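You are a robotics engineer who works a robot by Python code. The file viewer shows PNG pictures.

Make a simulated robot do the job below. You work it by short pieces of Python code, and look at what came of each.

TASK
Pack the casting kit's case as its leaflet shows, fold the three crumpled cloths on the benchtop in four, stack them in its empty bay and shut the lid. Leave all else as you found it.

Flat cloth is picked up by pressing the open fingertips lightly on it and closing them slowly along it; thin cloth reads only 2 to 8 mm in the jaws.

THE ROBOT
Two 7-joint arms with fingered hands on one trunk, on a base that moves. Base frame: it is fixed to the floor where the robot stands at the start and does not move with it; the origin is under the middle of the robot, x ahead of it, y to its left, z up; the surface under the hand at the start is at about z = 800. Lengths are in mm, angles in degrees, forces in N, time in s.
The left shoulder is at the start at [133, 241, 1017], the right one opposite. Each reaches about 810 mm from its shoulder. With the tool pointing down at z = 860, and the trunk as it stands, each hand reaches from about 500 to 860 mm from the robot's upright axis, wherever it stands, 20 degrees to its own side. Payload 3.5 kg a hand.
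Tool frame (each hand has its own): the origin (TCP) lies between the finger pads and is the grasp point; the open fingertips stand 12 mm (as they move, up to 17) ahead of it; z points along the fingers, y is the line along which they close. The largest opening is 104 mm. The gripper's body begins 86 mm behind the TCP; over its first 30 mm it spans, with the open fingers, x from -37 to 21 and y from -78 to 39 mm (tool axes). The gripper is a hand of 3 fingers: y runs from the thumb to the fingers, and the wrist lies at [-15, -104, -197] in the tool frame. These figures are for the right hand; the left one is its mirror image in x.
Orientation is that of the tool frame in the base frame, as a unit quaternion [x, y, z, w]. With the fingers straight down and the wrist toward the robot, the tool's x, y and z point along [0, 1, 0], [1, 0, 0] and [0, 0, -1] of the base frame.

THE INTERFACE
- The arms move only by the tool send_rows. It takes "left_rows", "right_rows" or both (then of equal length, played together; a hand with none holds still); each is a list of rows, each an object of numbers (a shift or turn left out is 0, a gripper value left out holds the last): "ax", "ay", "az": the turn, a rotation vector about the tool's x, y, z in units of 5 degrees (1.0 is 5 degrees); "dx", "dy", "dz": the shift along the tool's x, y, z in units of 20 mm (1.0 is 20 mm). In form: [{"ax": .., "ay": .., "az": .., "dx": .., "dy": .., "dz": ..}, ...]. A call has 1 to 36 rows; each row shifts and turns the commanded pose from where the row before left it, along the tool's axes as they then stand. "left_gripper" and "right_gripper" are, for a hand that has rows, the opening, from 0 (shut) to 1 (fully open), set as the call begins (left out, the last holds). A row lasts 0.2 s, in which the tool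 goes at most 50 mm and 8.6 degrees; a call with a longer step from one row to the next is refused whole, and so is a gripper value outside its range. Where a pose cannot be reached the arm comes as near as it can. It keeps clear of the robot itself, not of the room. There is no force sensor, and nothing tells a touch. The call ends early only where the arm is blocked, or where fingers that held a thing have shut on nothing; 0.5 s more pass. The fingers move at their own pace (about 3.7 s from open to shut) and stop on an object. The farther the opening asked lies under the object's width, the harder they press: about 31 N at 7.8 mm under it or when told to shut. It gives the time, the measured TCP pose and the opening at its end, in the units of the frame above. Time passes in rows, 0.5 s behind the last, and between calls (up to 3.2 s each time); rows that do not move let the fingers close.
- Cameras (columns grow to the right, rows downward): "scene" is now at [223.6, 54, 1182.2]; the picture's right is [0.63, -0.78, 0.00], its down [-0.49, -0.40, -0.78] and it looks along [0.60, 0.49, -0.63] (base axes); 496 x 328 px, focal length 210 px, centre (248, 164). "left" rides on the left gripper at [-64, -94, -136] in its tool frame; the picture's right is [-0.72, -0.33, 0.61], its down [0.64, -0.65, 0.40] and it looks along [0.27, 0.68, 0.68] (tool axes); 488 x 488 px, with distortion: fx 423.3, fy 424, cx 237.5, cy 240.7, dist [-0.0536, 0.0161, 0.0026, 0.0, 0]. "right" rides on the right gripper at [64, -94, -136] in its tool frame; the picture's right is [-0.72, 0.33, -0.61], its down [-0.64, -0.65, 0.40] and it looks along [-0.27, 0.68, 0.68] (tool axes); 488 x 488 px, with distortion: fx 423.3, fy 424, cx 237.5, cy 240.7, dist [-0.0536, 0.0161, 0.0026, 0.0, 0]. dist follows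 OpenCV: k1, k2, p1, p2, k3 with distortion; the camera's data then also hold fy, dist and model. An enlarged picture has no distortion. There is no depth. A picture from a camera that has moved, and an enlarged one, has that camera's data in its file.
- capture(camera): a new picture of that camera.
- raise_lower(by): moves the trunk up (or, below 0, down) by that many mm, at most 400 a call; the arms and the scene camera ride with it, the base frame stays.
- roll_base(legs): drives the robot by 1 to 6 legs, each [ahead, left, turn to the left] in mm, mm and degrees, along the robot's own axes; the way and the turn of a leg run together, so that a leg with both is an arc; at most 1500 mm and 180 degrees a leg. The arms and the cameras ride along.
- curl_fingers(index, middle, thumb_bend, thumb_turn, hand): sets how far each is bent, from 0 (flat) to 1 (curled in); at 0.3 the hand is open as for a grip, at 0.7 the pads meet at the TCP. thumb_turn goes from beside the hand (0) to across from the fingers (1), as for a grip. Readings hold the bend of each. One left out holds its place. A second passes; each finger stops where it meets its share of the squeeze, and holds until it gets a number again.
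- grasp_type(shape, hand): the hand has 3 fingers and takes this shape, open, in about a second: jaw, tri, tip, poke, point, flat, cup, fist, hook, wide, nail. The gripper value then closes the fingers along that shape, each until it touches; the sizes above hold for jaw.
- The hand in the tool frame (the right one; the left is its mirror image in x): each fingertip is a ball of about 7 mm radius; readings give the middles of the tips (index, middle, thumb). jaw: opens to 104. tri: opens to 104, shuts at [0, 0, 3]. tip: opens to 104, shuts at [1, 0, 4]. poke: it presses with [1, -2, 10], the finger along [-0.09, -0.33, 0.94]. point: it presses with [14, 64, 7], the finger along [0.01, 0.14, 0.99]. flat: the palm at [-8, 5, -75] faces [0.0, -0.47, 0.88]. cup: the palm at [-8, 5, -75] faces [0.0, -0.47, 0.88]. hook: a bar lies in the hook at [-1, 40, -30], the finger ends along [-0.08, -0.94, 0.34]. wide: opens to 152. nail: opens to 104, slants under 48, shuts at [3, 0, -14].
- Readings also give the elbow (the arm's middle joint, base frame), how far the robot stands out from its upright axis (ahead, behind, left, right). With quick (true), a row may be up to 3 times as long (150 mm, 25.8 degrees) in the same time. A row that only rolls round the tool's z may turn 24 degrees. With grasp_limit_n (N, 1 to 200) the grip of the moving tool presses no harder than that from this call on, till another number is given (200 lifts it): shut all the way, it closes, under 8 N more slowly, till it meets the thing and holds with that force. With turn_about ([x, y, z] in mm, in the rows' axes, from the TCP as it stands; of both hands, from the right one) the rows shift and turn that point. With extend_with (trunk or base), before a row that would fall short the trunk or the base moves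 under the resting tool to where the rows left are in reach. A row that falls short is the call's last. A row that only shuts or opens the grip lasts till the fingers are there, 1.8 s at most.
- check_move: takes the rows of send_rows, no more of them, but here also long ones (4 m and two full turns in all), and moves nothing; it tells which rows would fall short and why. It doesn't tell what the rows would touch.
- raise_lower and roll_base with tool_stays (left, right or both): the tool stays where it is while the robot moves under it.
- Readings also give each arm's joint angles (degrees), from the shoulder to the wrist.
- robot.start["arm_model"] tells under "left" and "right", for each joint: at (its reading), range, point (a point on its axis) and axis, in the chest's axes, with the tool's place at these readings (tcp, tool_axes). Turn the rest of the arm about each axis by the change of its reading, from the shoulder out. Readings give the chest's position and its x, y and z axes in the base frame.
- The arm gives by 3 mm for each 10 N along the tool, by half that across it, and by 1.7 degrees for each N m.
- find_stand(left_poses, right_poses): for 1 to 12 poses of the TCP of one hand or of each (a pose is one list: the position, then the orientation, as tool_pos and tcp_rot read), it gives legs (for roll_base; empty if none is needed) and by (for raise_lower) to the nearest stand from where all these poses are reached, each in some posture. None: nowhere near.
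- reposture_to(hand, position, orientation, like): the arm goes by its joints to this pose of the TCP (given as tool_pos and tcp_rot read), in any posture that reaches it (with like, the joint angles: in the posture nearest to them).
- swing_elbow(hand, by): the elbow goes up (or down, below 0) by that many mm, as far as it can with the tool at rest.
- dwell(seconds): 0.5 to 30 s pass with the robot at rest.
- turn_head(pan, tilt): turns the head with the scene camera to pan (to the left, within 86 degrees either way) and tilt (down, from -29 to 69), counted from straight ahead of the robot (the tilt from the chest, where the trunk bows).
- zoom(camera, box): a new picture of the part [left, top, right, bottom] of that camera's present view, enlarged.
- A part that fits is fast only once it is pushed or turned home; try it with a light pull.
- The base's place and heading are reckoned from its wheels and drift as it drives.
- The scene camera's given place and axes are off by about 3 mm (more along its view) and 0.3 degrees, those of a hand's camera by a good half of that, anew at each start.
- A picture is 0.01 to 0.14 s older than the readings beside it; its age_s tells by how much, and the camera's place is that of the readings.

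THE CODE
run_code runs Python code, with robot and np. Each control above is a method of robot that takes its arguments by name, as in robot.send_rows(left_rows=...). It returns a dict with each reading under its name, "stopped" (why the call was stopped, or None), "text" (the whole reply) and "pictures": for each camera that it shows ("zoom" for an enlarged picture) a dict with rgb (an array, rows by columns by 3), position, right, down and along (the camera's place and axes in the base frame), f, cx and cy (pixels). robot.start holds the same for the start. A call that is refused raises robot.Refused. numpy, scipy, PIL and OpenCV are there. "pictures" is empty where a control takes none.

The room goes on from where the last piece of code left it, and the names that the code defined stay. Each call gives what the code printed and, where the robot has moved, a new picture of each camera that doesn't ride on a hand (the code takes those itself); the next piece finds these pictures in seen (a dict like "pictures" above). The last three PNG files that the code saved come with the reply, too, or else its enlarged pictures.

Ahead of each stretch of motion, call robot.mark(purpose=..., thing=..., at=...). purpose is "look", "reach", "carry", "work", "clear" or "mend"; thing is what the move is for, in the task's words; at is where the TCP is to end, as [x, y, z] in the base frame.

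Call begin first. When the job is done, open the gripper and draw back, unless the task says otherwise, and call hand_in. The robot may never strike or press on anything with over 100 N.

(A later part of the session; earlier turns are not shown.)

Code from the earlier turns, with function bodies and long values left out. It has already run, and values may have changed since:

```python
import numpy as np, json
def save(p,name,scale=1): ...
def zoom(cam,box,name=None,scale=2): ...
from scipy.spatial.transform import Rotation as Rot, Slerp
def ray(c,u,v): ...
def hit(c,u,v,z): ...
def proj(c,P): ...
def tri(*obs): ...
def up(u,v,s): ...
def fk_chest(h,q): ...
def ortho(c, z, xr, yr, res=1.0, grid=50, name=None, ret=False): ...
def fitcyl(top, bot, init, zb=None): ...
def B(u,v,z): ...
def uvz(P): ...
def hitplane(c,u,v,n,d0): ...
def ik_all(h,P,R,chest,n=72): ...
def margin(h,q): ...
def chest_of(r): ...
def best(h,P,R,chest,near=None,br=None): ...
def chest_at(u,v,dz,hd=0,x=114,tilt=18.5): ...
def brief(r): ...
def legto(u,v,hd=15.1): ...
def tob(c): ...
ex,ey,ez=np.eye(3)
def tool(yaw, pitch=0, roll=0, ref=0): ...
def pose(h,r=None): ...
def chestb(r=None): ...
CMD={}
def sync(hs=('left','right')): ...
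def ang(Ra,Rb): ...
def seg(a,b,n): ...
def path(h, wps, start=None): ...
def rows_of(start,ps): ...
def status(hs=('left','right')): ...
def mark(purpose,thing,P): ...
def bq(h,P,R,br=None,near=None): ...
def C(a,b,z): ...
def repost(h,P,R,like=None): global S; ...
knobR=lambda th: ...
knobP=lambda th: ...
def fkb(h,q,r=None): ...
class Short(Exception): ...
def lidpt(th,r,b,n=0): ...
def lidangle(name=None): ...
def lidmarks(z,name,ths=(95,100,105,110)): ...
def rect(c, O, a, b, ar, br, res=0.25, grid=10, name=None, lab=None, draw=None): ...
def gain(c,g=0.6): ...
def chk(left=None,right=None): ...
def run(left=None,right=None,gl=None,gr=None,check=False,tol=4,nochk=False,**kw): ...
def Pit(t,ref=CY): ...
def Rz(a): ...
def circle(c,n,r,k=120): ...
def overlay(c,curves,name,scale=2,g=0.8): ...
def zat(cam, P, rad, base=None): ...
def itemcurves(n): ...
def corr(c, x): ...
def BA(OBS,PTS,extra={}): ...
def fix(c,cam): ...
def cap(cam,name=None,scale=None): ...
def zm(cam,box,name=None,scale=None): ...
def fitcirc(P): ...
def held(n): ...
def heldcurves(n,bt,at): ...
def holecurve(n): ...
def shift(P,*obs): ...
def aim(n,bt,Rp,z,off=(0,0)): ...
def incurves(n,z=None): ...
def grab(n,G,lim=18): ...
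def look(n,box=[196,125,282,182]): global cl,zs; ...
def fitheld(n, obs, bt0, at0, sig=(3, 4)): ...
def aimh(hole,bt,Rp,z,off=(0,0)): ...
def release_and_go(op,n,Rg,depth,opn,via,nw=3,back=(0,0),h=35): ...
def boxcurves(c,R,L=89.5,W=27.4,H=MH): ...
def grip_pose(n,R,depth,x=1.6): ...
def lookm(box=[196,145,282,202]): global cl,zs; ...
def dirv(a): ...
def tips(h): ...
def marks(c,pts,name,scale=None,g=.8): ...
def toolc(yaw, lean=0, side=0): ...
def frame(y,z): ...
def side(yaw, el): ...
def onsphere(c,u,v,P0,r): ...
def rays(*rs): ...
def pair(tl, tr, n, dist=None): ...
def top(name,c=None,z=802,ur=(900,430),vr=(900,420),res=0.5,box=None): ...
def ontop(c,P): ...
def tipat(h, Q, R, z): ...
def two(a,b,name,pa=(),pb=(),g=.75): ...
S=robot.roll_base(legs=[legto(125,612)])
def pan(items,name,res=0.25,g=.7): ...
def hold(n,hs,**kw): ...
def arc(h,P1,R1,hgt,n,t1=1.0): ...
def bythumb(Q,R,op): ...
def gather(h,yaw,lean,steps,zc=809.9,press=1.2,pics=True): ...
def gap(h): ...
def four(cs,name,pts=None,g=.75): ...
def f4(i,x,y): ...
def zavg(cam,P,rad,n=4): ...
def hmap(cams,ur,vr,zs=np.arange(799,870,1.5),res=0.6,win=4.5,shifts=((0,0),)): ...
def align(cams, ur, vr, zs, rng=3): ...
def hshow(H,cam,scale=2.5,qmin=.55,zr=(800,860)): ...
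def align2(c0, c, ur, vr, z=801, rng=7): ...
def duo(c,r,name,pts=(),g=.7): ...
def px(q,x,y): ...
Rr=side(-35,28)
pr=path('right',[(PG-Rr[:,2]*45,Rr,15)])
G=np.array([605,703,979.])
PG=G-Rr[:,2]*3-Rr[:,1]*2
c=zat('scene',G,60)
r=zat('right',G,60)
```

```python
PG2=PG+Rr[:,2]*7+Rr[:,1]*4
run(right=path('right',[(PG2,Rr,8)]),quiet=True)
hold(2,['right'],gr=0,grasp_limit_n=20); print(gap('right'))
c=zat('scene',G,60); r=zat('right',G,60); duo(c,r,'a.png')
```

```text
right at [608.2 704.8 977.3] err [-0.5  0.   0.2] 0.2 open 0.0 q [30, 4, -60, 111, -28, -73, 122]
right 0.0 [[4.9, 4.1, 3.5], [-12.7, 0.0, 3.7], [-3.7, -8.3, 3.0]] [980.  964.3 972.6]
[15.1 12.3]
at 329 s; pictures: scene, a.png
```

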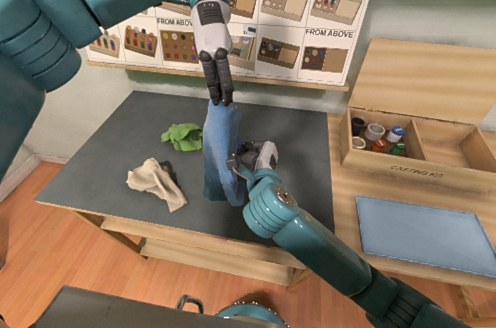

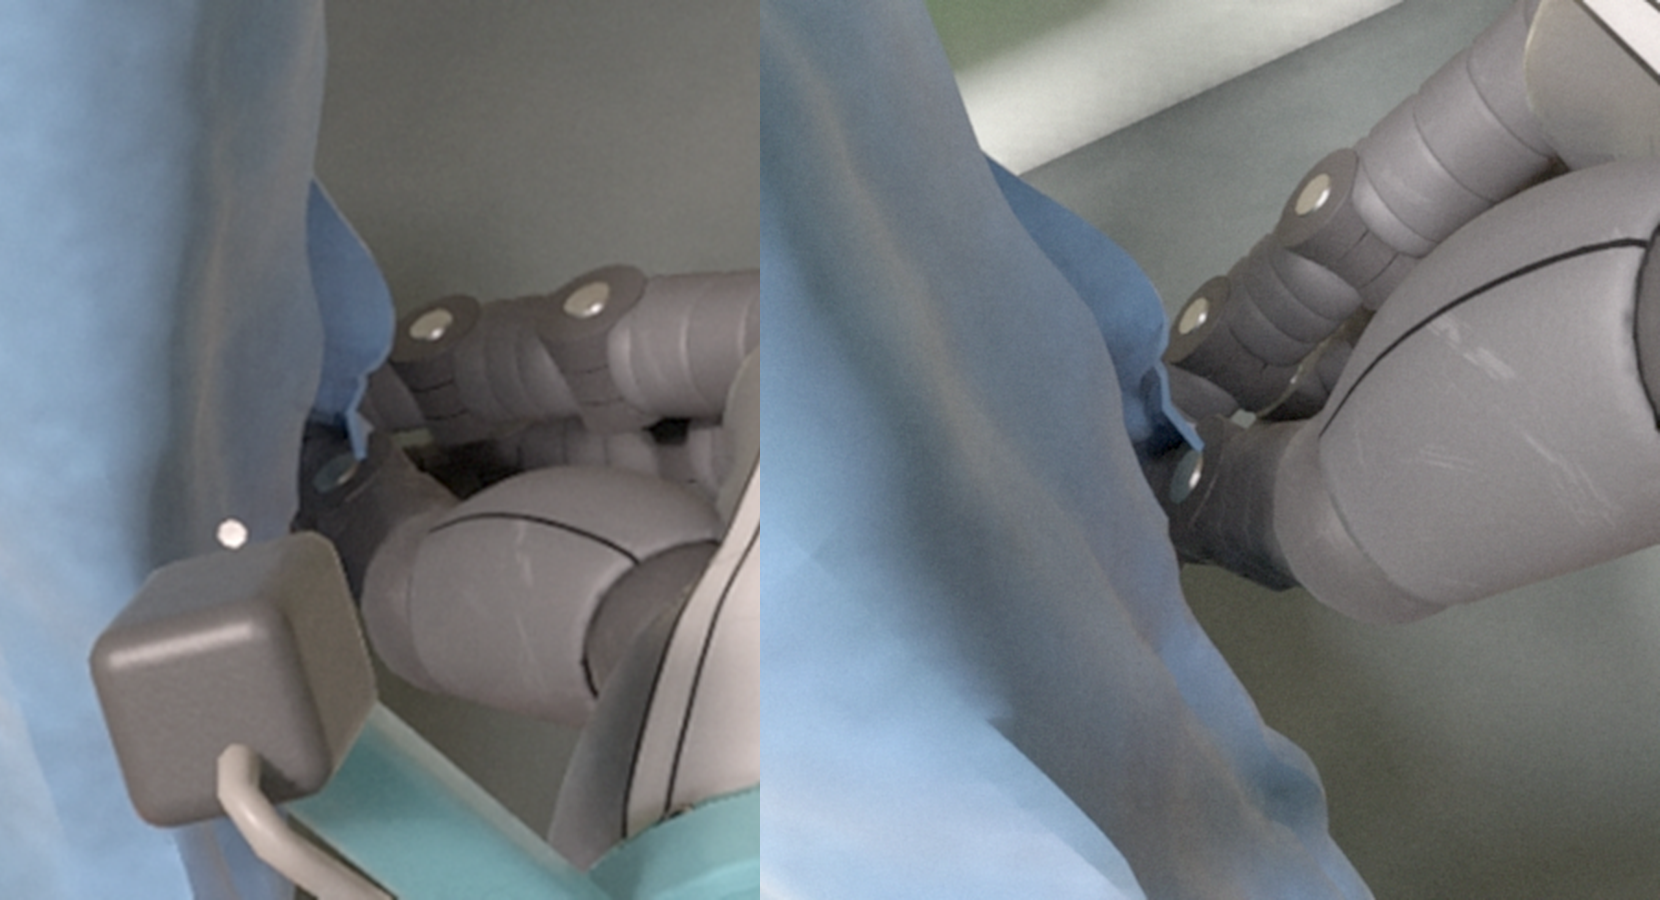

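```python
def sideL(yaw,el): return frame(dirv(yaw),dirv(yaw-90)*np.cos(np.radians(el))-ez*np.sin(np.radians(el)))
PR=np.array([605,625,1155.]); mark('work','blue cloth',PR)
pl=[CMD['left']]*2+path('left',[((565,750,1160),toolc(-140,12),20),((570,830,1090),toolc(-70,15),25),((575,800,985),sideL(-5,45),25)])
pr=[CMD['right']]*3+path('right',[((600,650,1010),side(-20,45),15),((603,625,1090),toolc(0,15,0),18),(PR,toolc(10,20),12)])
n=max(len(pl),len(pr)); print(len(pl),len(pr))
run(pl,pr,gl=40); print(gap('right'))
c=zat('scene',np.array([605,660,1000]),170); save(gain(c,.75),'a.png',3); save(gain(cap('left'),.75),'b.png',2)
```

```text
22 20
left at [574.6 800.8 984.7] err [-0.4  0.8 -0.3] 0.4 open 41.0 q [95, 75, -111, 122, 74, -15, 62]
right at [ 604.8  625.2 1155.4] err [-0.2  0.2  0.4] 0.3 open 0.0 q [96, 16, -73, 119, 40, -102, 80]
[12.3 12.2]
at 337 s; pictures: scene, a.png, b.png
```

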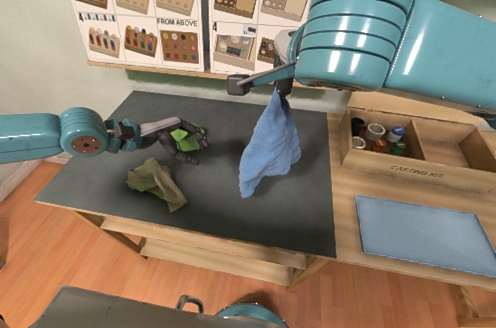

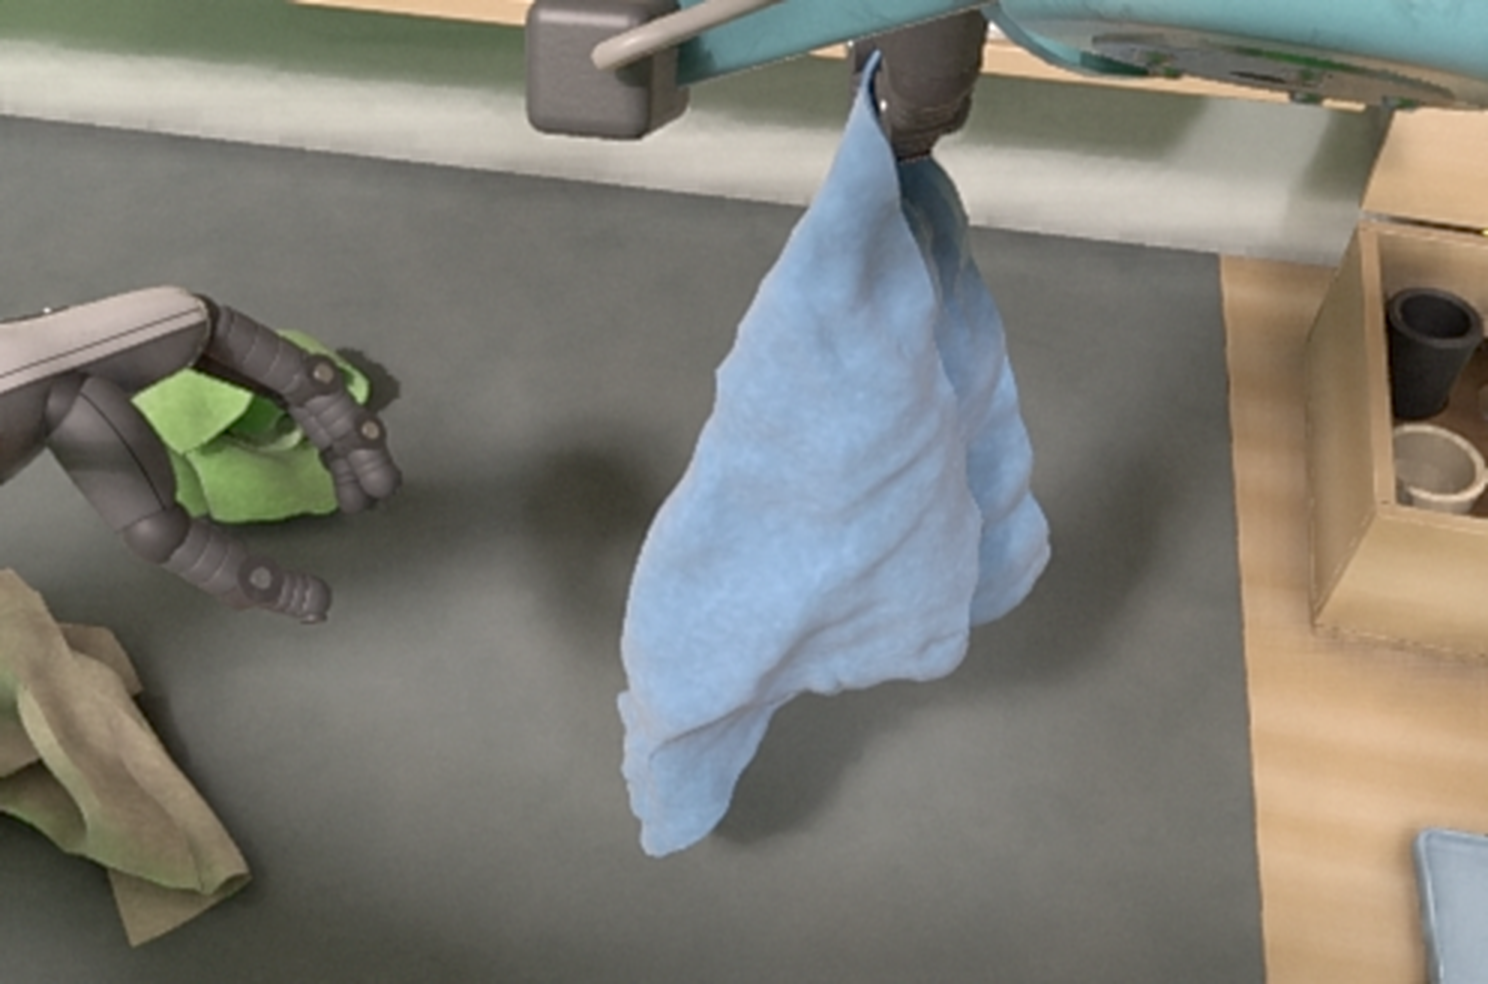

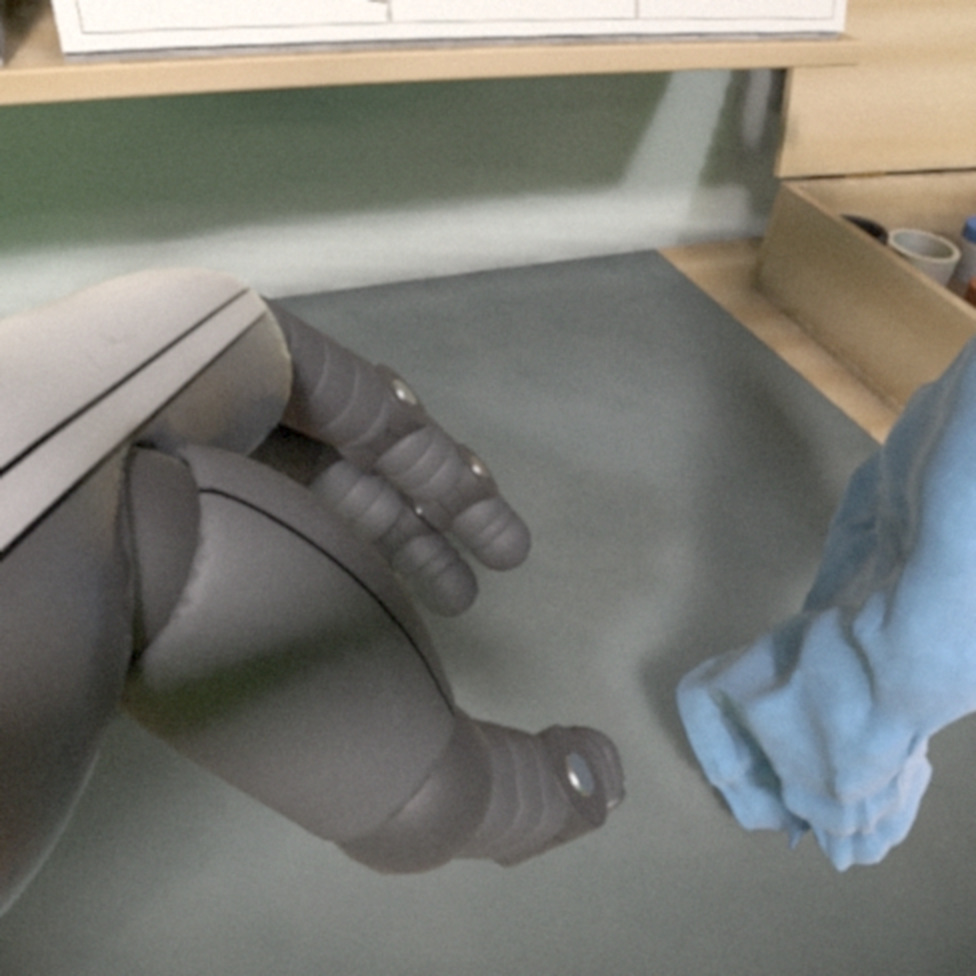

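```python
print(robot.start['arm_model']['right'].keys() if hasattr(robot.start['arm_model']['right'],'keys') else type(robot.start['arm_model']['right']))
try: print([j['range'] for j in robot.start['arm_model']['right']['joints']])
except Exception as e: print(e)
for P_ in [(605,600,1155),(680,580,1155),(620,520,1155)]:
  for yw in (-60,-90,-120,-150):
    out=[]
    for el,ln in [(90,0),(90,-15),(70,0),(50,0),(30,0),(70,-15),(50,-15)]:
        R_=side(yw,el)@Rot.from_euler('x',-ln,degrees=True).as_matrix()
        out.append('Y' if chk(right=path('right',[(P_,R_,30)]))[0] else '-')
    print(P_,yw,out)
print((side(0,90)@Rot.from_euler('x',-15,degrees=True).as_matrix()).round(2),toolc(0,15).round(2))
```

```text
dict_keys(['at', 'range', 'point', 'axis', 'slides', 'tcp', 'tool_axes'])
'joints'
(605, 600, 1155) -60 ['Y', 'Y', 'Y', 'Y', '-', 'Y', 'Y']
(605, 600, 1155) -90 ['Y', 'Y', 'Y', '-', '-', 'Y', '-']
(605, 600, 1155) -120 ['-', 'Y', '-', '-', '-', 'Y', '-']
(605, 600, 1155) -150 ['-', '-', '-', '-', '-', '-', '-']
(680, 580, 1155) -60 ['Y', 'Y', 'Y', 'Y', 'Y', 'Y', 'Y']
(680, 580, 1155) -90 ['-', 'Y', 'Y', 'Y', '-', 'Y', 'Y']
(680, 580, 1155) -120 ['-', '-', '-', '-', '-', 'Y', '-']
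(680, 580, 1155) -150 ['-', '-', '-', '-', '-', '-', '-']
(620, 520, 1155) -60 ['Y', 'Y', 'Y', 'Y', 'Y', 'Y', 'Y']
(620, 520, 1155) -90 ['Y', 'Y', 'Y', '-', '-', 'Y', '-']
(620, 520, 1155) -120 ['Y', 'Y', 'Y', '-', '-', 'Y', '-']
(620, 520, 1155) -150 ['-', '-', '-', '-', '-', '-', '-']
[[ 0.    0.97  0.26]
 [ 1.   -0.    0.  ]
 [ 0.    0.26 -0.97]] [[ 0.    0.97  0.26]
 [ 1.    0.    0.  ]
 [ 0.    0.26 -0.97]]
at 338 s; pictures: scene
```

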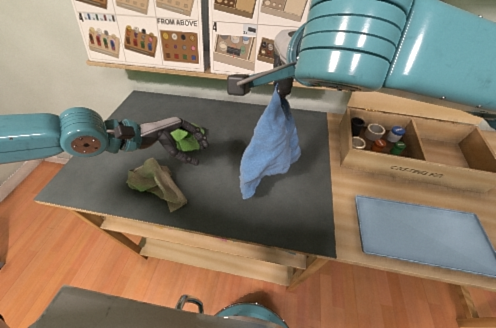

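```python
RR=side(-118,78)@Rot.from_euler('x',10,degrees=True).as_matrix(); PR=np.array([575,600,1160.]); print('wrist',PR+RR@np.array([-15,-104,-197]))
pr=path('right',[((595,610,1160),side(-50,80),30,9),(PR,RR,30,10)]); pl=path('left',[((545,735,965),sideL(25,40),20,len(pr))])
ok,t=chk(pl,pr); print(t)
if ok:
    mark('reach','blue cloth',(545,735,965)); run(pl,pr); print(S['right_elbow'])
    c=zat('scene',np.array([580,630,960]),150); save(gain(c,.75),'a.png',3); save(gain(cap('left'),.75),'b.png',2)
```

```text
wrist [ 555.14  687.81 1364.31]
19 rows: every row is in reach
left at [544.7 736.2 965.2] err [-0.3  1.2  0.2] 0.4 open 41.0 q [60, 62, -89, 143, -4, -63, 143]
right at [ 575.   600.  1160.6] err [-0.   0.   0.6] 0.3 open 0.0 q [149, -18, -136, 70, 149, -96, 173]
[235.0, 565.0, 1429.0]
at 344 s; pictures: scene, a.png, b.png
```

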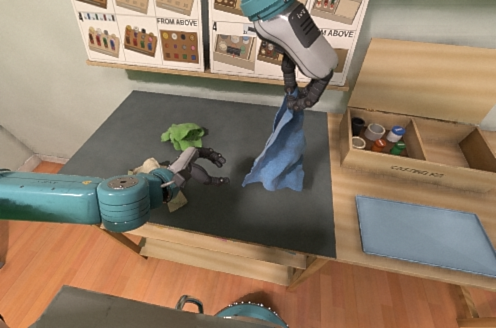

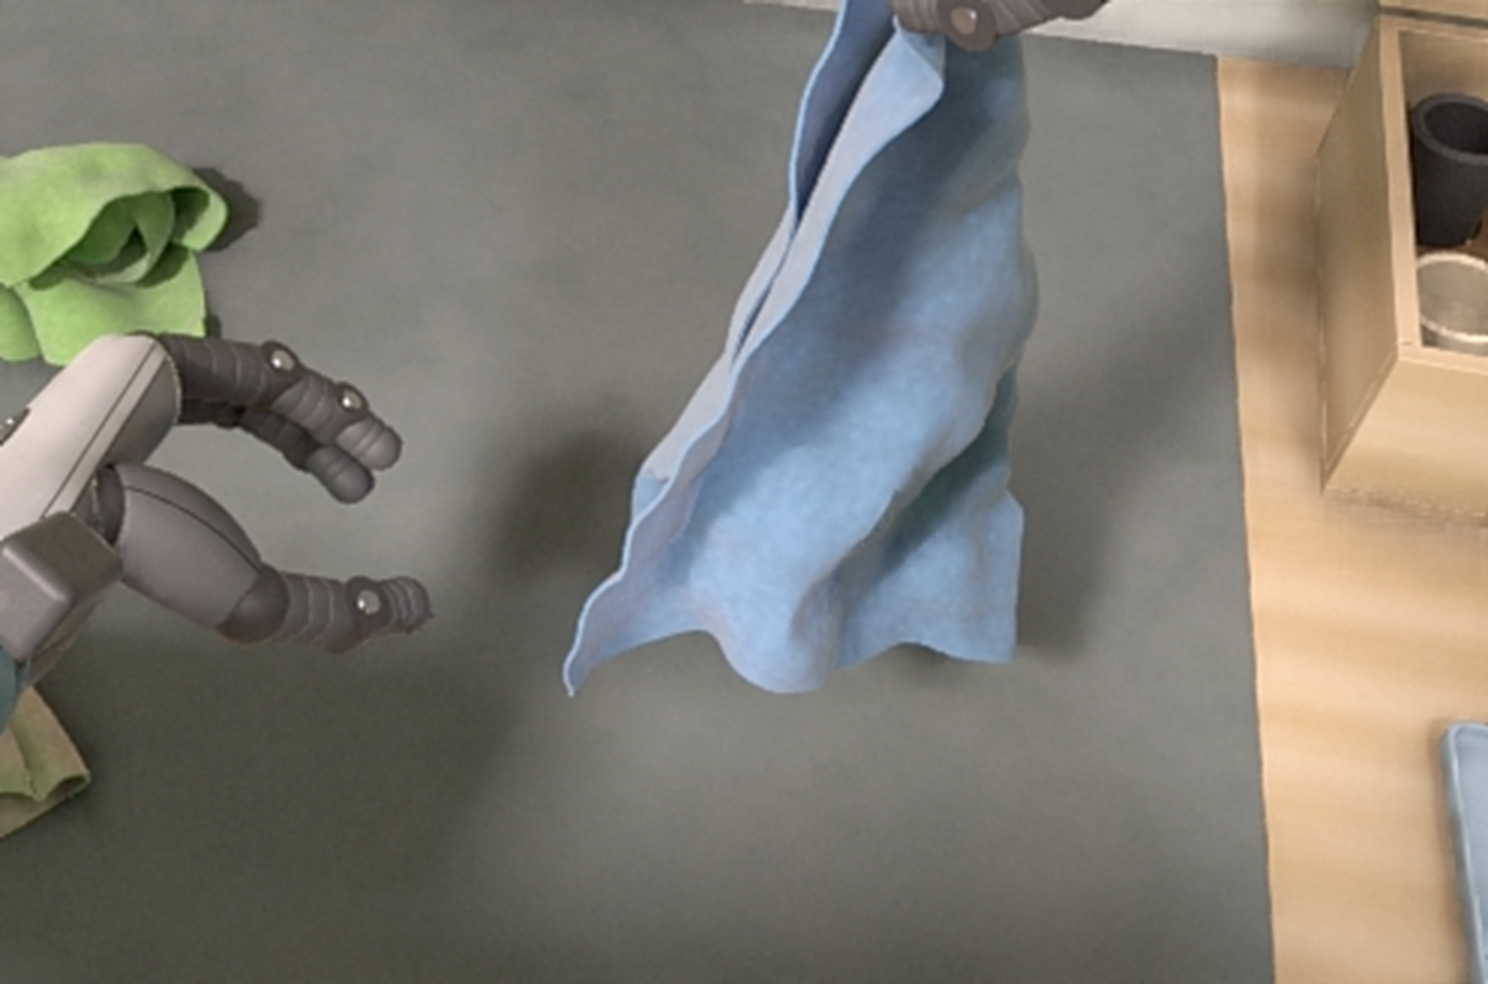

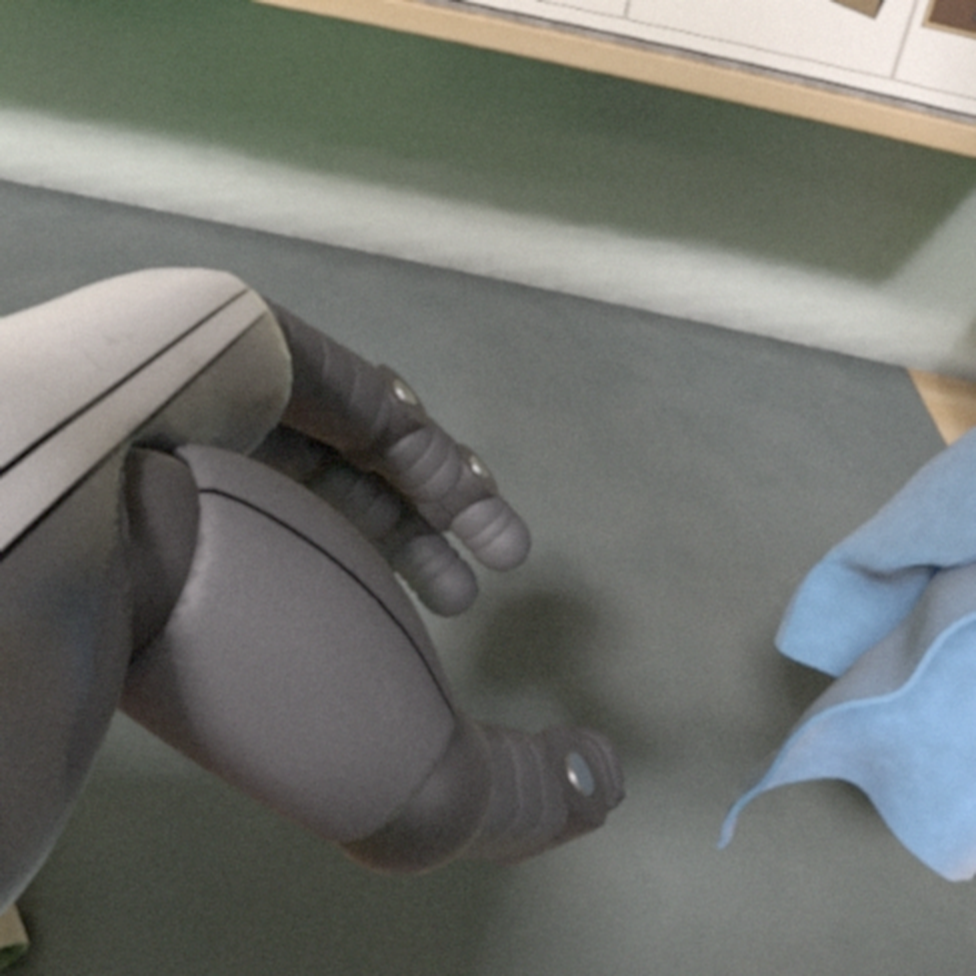

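```python
l=zm('left',[330,250,488,450]); c=zat('scene',np.array([580,640,920]),70); save(gain(l,.8),'a.png',2); save(gain(c,.8),'b.png',3); print(l['rgb'].shape); save(gain(cap('right'),.8),'c.png',2)
```

```text
(488, 488, 3)
at 344 s; pictures: a.png, b.png, c.png
```

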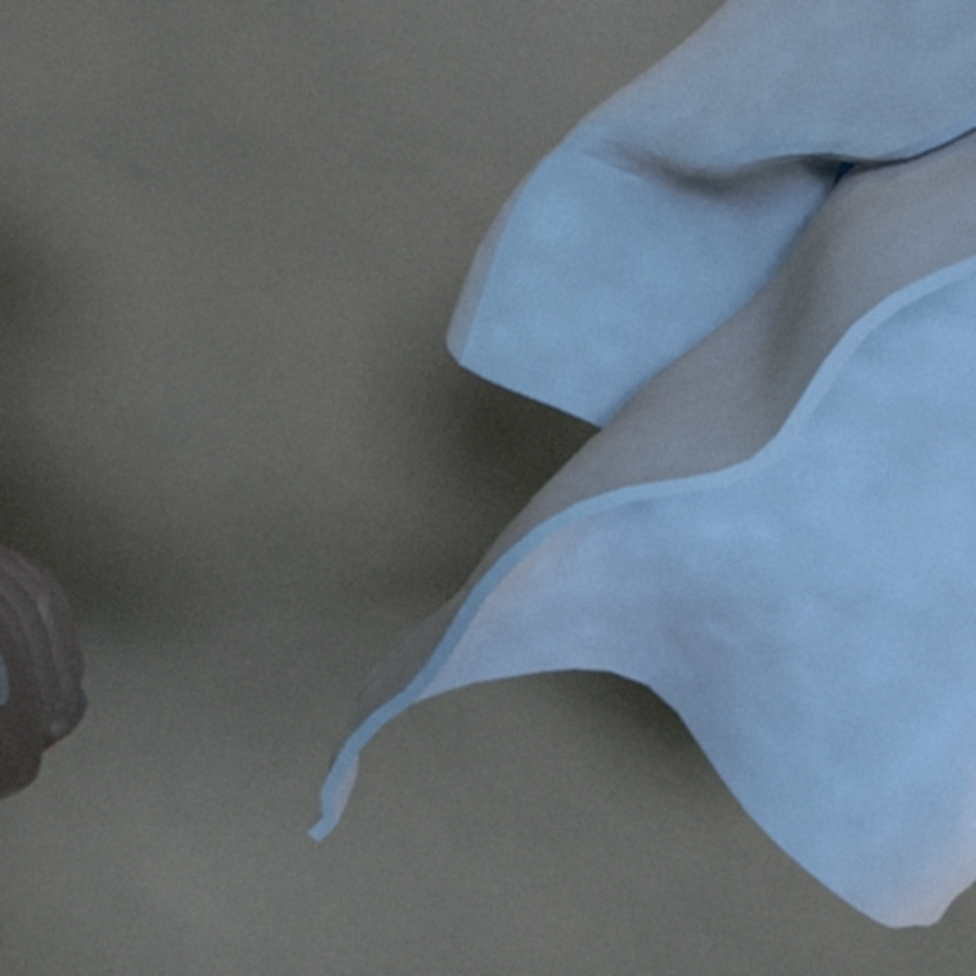

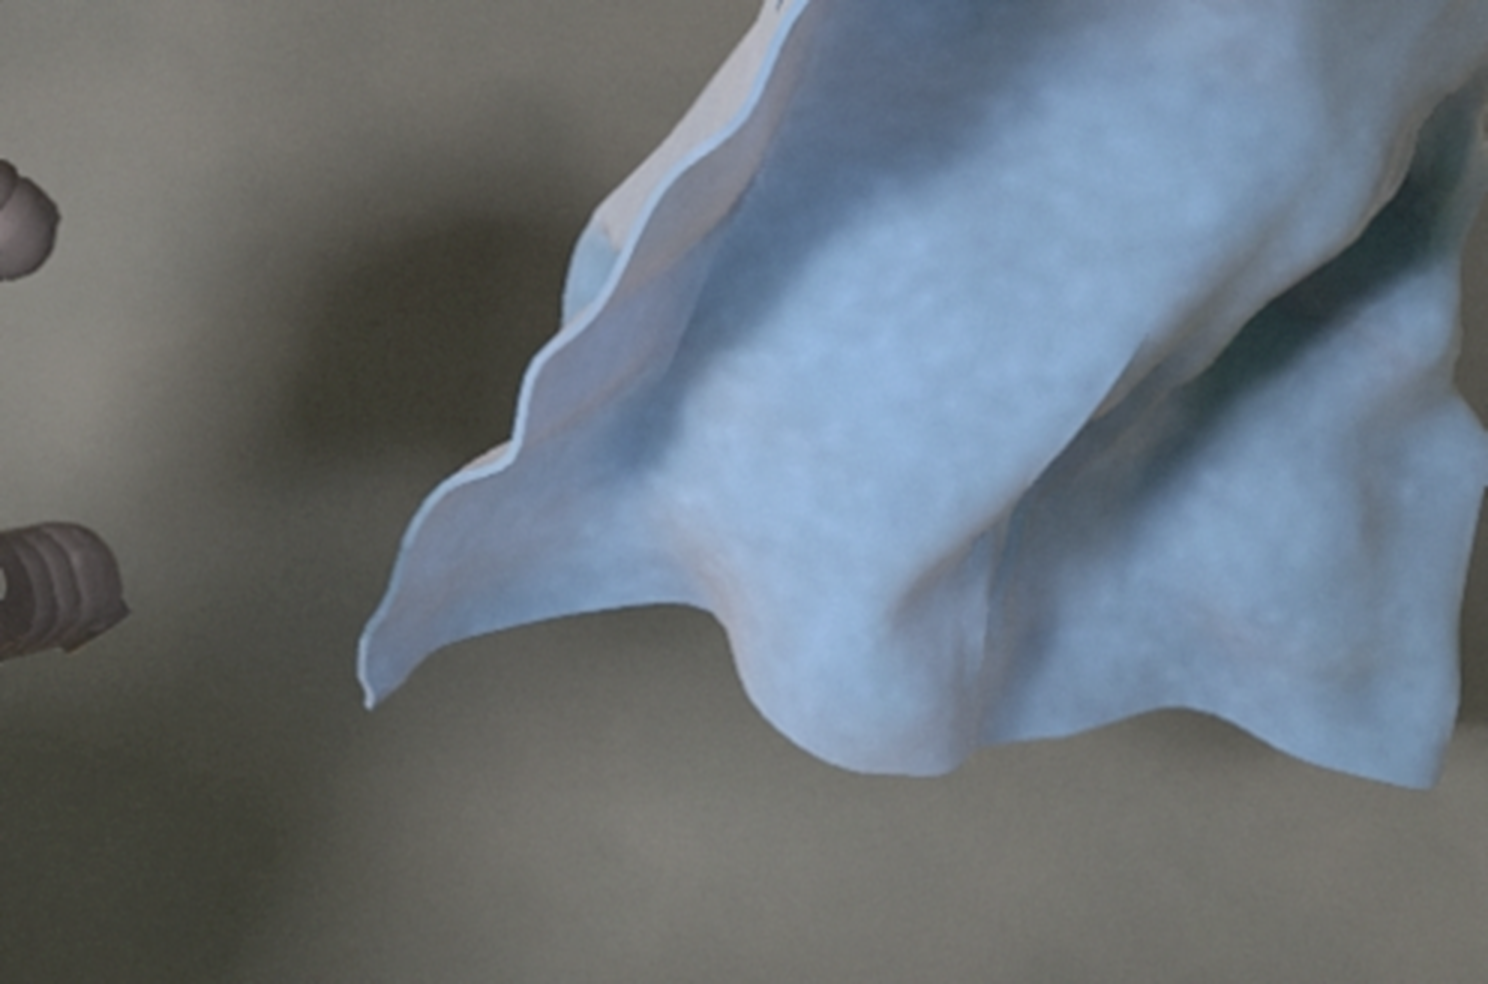

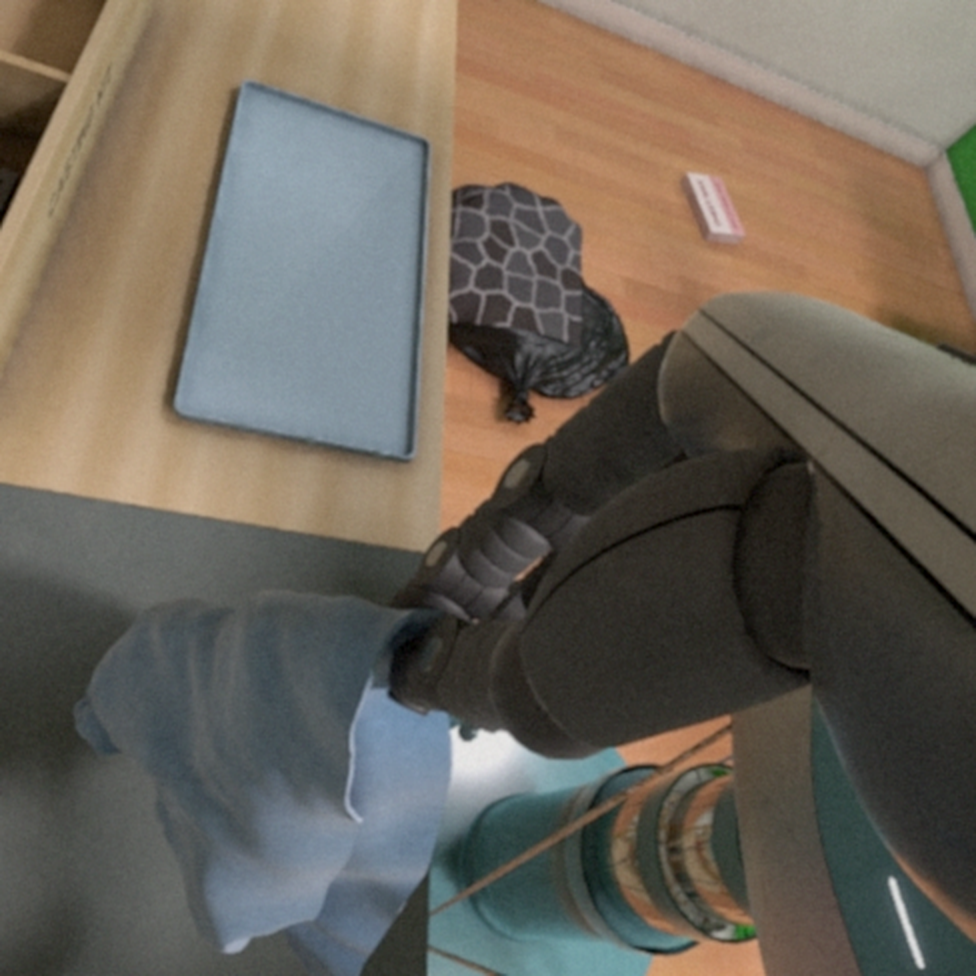

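```python
l=zm('left',[320,280,488,448]); c=zat('scene',np.array([575,635,920]),70)
duo(c,l,'a.png')
```

```text
at 344 s; pictures: a.png
```

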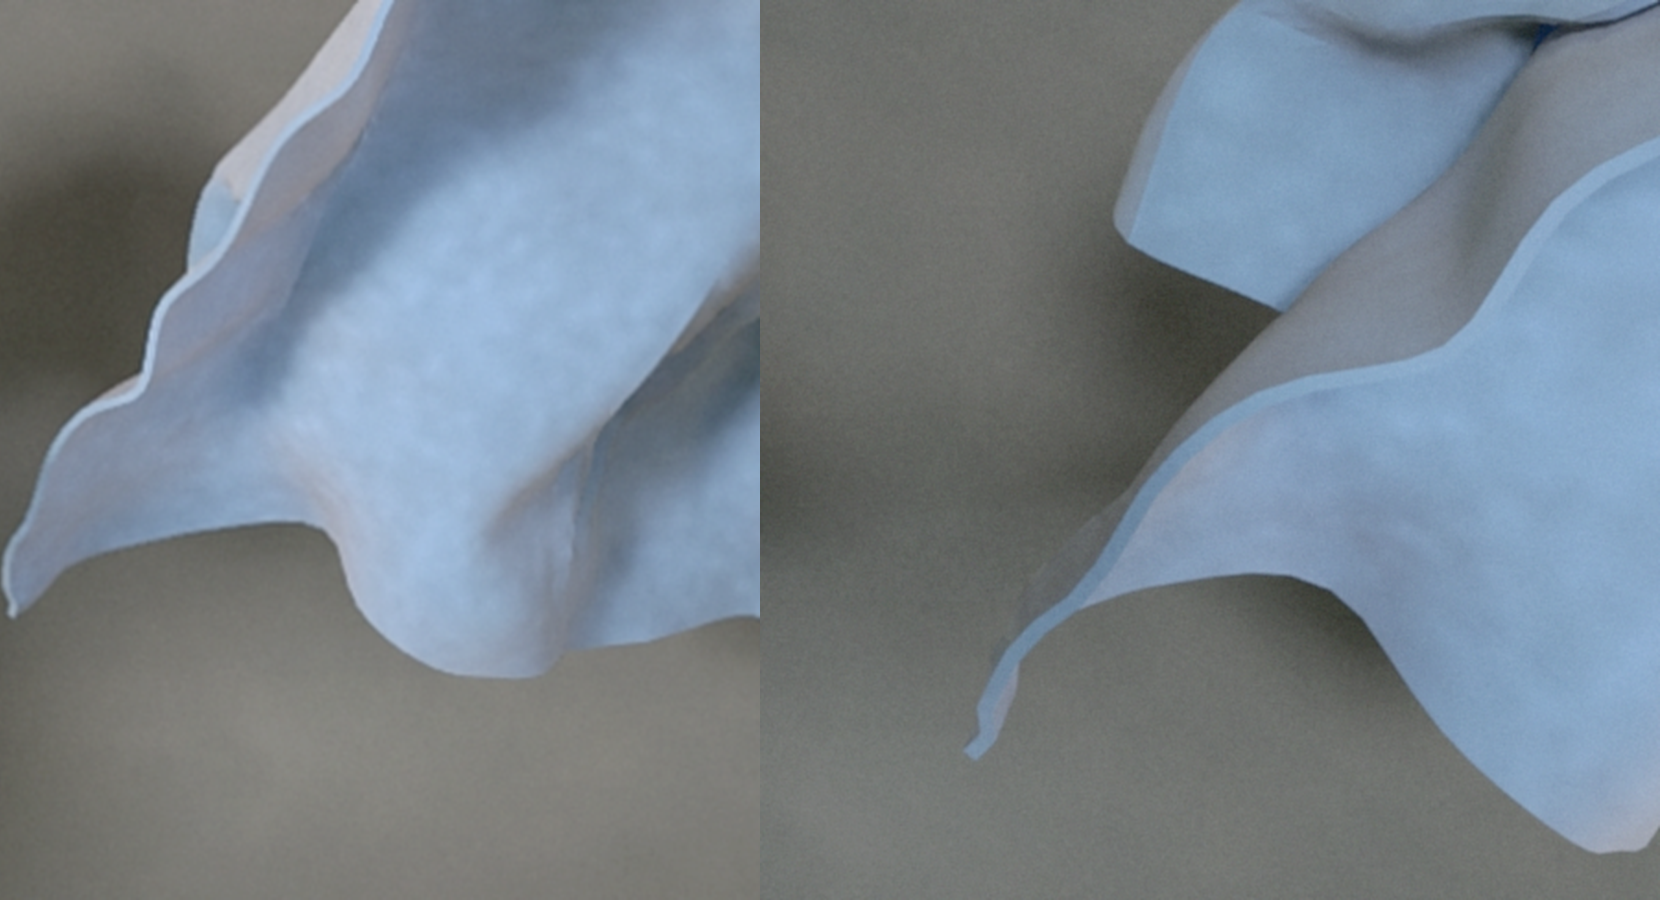

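```python
def curve(c1,p1,c2,p2,pr_=True):
    p2=np.array(p2,float); t=np.linspace(0,len(p2)-1,40*len(p2)); D=np.stack([np.interp(t,np.arange(len(p2)),p2[:,k]) for k in (0,1)],1); out=[]
    for p in p1:
        rs=[tri(px(c1,*p),px(c2,*q)) for q in D]; o1,d1=ray(*px(c1,*p))
        e=[np.linalg.norm(np.cross(r[0]-o1,d1/np.linalg.norm(d1))) for r in rs]; k=int(np.argmin(e)); out.append(rs[k][0])
        if pr_: print(p,rs[k][0].round(1),round(e[k],1),D[k].round())
    return np.array(out)
print(tri(px(c,13,615),px(l,972,755)))
E1=curve(c,[(8,560),(45,470),(85,410),(140,385),(165,300),(225,245)],l,[(972,755),(1010,660),(1100,570),(1180,450),(1290,385),(1440,350),(1550,210),(1660,145)])
E2=curve(c,[(65,570),(170,535),(290,520),(340,550)],l,[(972,755),(1020,665),(1085,605),(1260,573),(1340,595),(1440,730),(1590,850)])
```

```text
(array([522.28, 684.77, 937.77]), [0.7, 0.7])
(8, 560) [524.  685.7 948.2] 0.0 [1003.  678.]
(45, 470) [528.9 681.  965.1] 0.0 [1137.  515.]
(85, 410) [532.2 675.9 976.2] 0.0 [1258.  404.]
(140, 385) [532.8 668.4 983.1] 0.0 [1401.  359.]
(165, 300) [ 533.   665.2 1002.7] 0.0 [1590.  186.]
(225, 245) [ 540.7  658.2 1003.1] 2.0 [1660.  145.]
(65, 570) [532.  679.  934.9] 0.0 [1011.  681.]
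(170, 535) [547.8 665.8 923.8] 0.0 [1084.  606.]
(290, 520) [556.8 648.5 918.7] 0.0 [1220.  580.]
(340, 550) [546.7 640.  927.9] 0.0 [1377.  644.]
at 344 s; pictures: none, as the robot has not moved
```

```python
G=np.array([538,674,947.]); RLc=frame(dirv(-125),dirv(-35)*np.cos(np.radians(22))-ez*np.sin(np.radians(22))); PG=G-RLc[:,2]*3
mark('reach','blue cloth',PG)
pl=path('left',[((515,735,975),toolc(-50,55),20),(PG-RLc[:,2]*48,RLc,20)])
ok,t=chk(left=pl+path('left',[(PG,RLc,10)],pl[-1])); print(t)
if ok:
    run(left=pl,gl=34)
    c=zat('scene',G,60); l=zat('left',G,60); duo(c,l,'a.png',[G,(522.3,684.8,937.8)])
```

```text
26 rows: every row is in reach
left at [498.9 701.7 966.3] err [-0.4  0.5  0.2] 0.3 open 35.0 q [80, 68, -112, 133, -143, -5, 124]
at 349 s; pictures: scene, a.png
```

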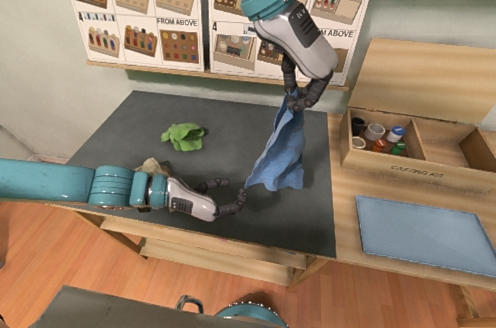

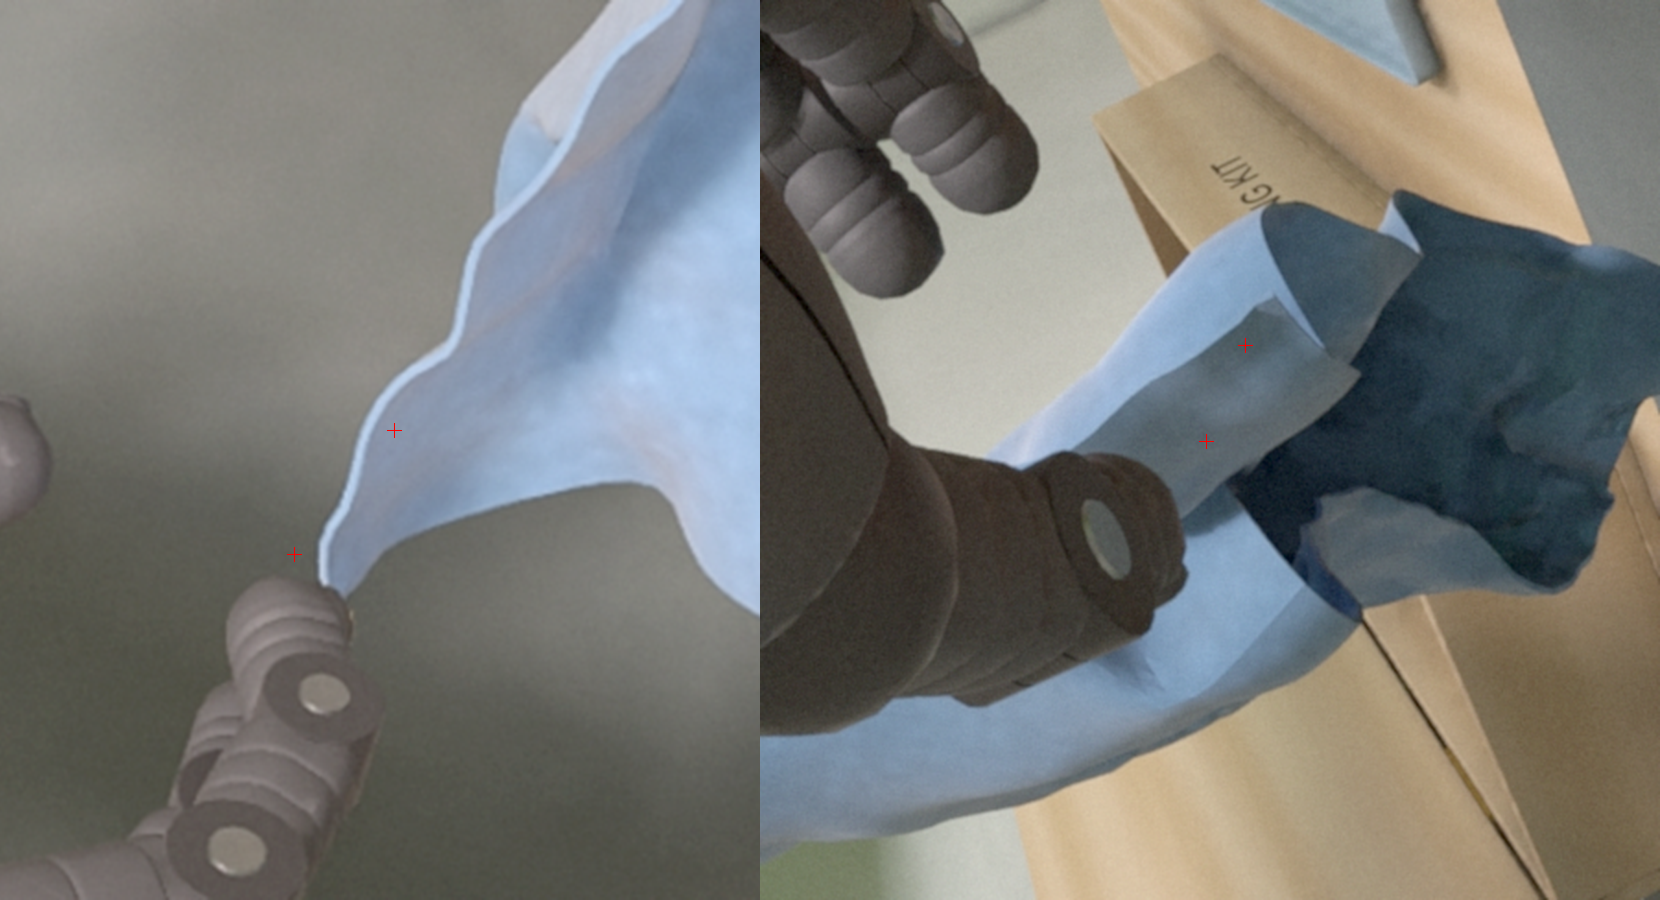

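```python
T,e=tri(px(c,338,602),px(l,1275,295)); print(T,e)
G2=G+(T-np.array([522.3,684.8,937.8]))+[0,0,1]; PG=G2-RLc[:,2]*3; print(G2)
run(left=path('left',[(PG-RLc[:,2]*28,RLc,12),(PG,RLc,10)]))
c=zat('scene',G2,60); l=zat('left',G2,60); duo(c,l,'a.png',[G2,T])
```

```text
[520.67 678.75 930.64] [0.4, 0.4]
[536.37 667.95 940.84]
left at [533.5 669.7 942.5] err [-0.6  0.2  0.5] 0.3 open 35.0 q [73, 58, -105, 124, -140, -3, 122]
at 350 s; pictures: scene, a.png
```

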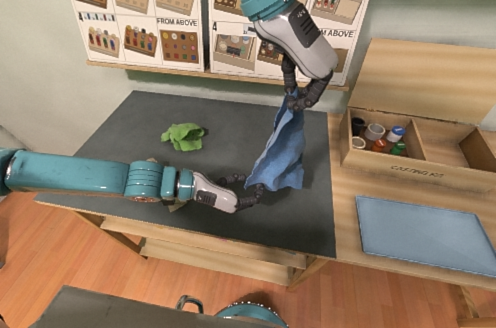

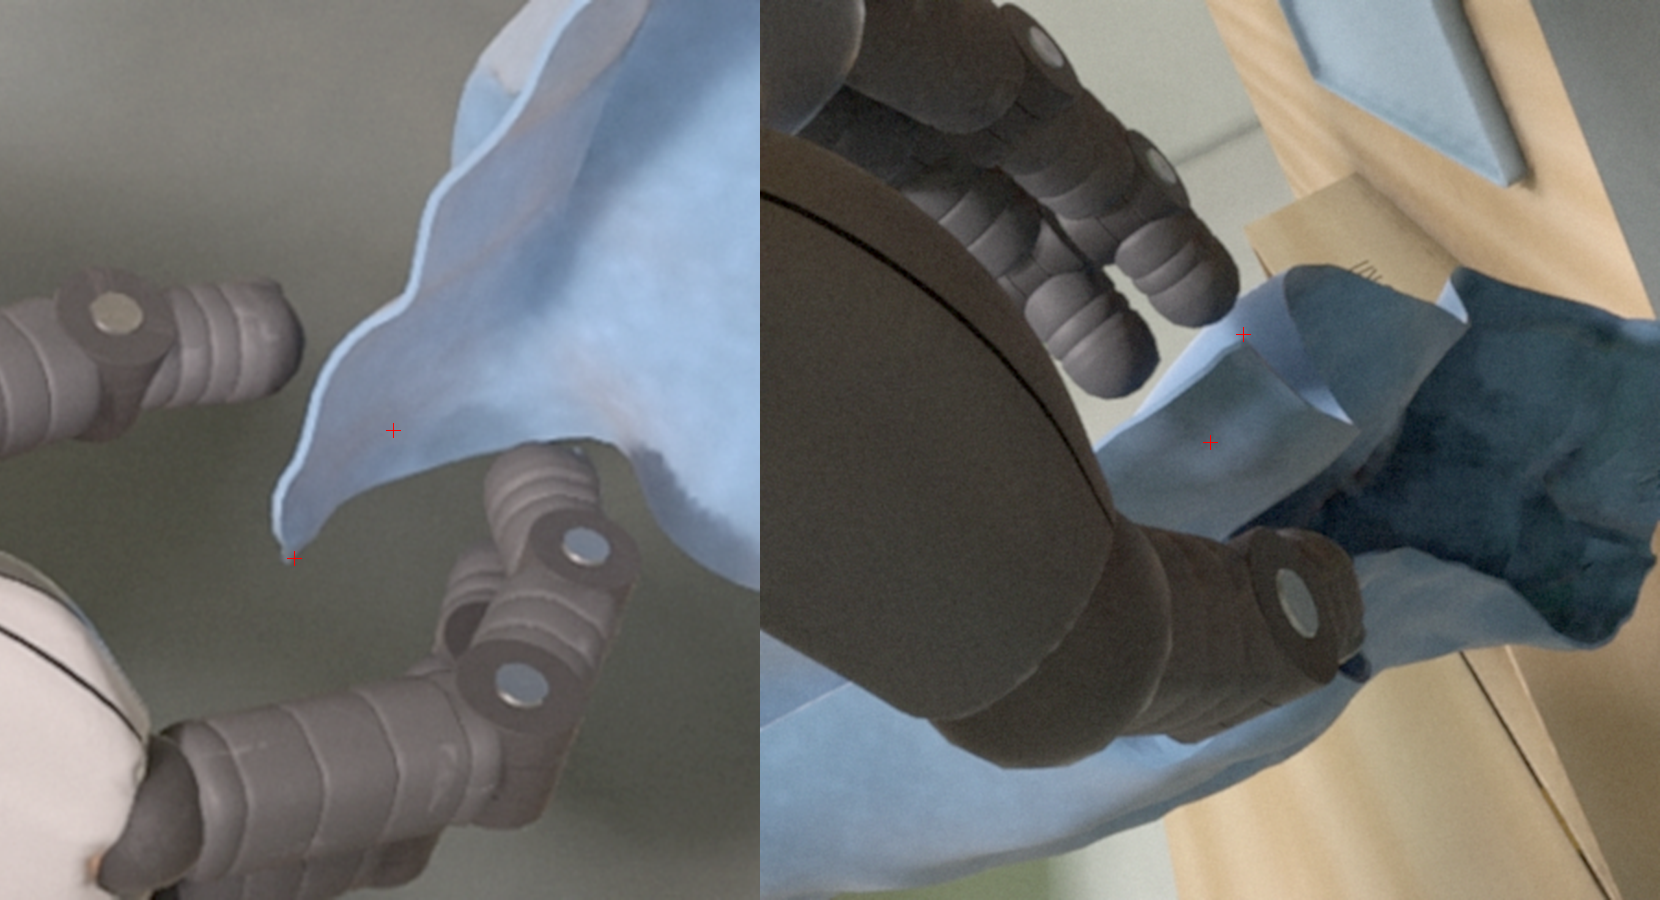

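```python
hold(2,['left'],gl=0,grasp_limit_n=20); print(gap('left'))
l=zat('left',G2,60)
PL=np.array([595,735,1150.]); RL=sideL(-10,50)
pl=[CMD['left']]*2+path('left',[((545,705,1000),toolc(-65,45),15),((580,730,1090),toolc(-25,20),20),(PL,RL,15)])
pr=[CMD['right']]*2+path('right',[((580,560,1170),side(-80,80),20),((600,520,1090),side(-20,70),25),((585,590,975),side(0,45),25)])
ok,t=chk(pl,pr); print(len(pl),len(pr),t)
save(gain(l,.7),'a.png',2)
```

```text
left at [533.5 669.9 942.4] err [-0.5  0.4  0.4] 0.1 open 0.0 q [73, 58, -105, 124, -140, -3, 122]
left 0.0 [[-5.5, 1.8, 3.9], [13.0, 0.2, 3.2], [0.7, -5.7, 2.7]] [935.8 953.3 942. ]
[ 9.8 13.7]
24 21 24 rows: every row is in reach
at 355 s; pictures: scene, a.png
```

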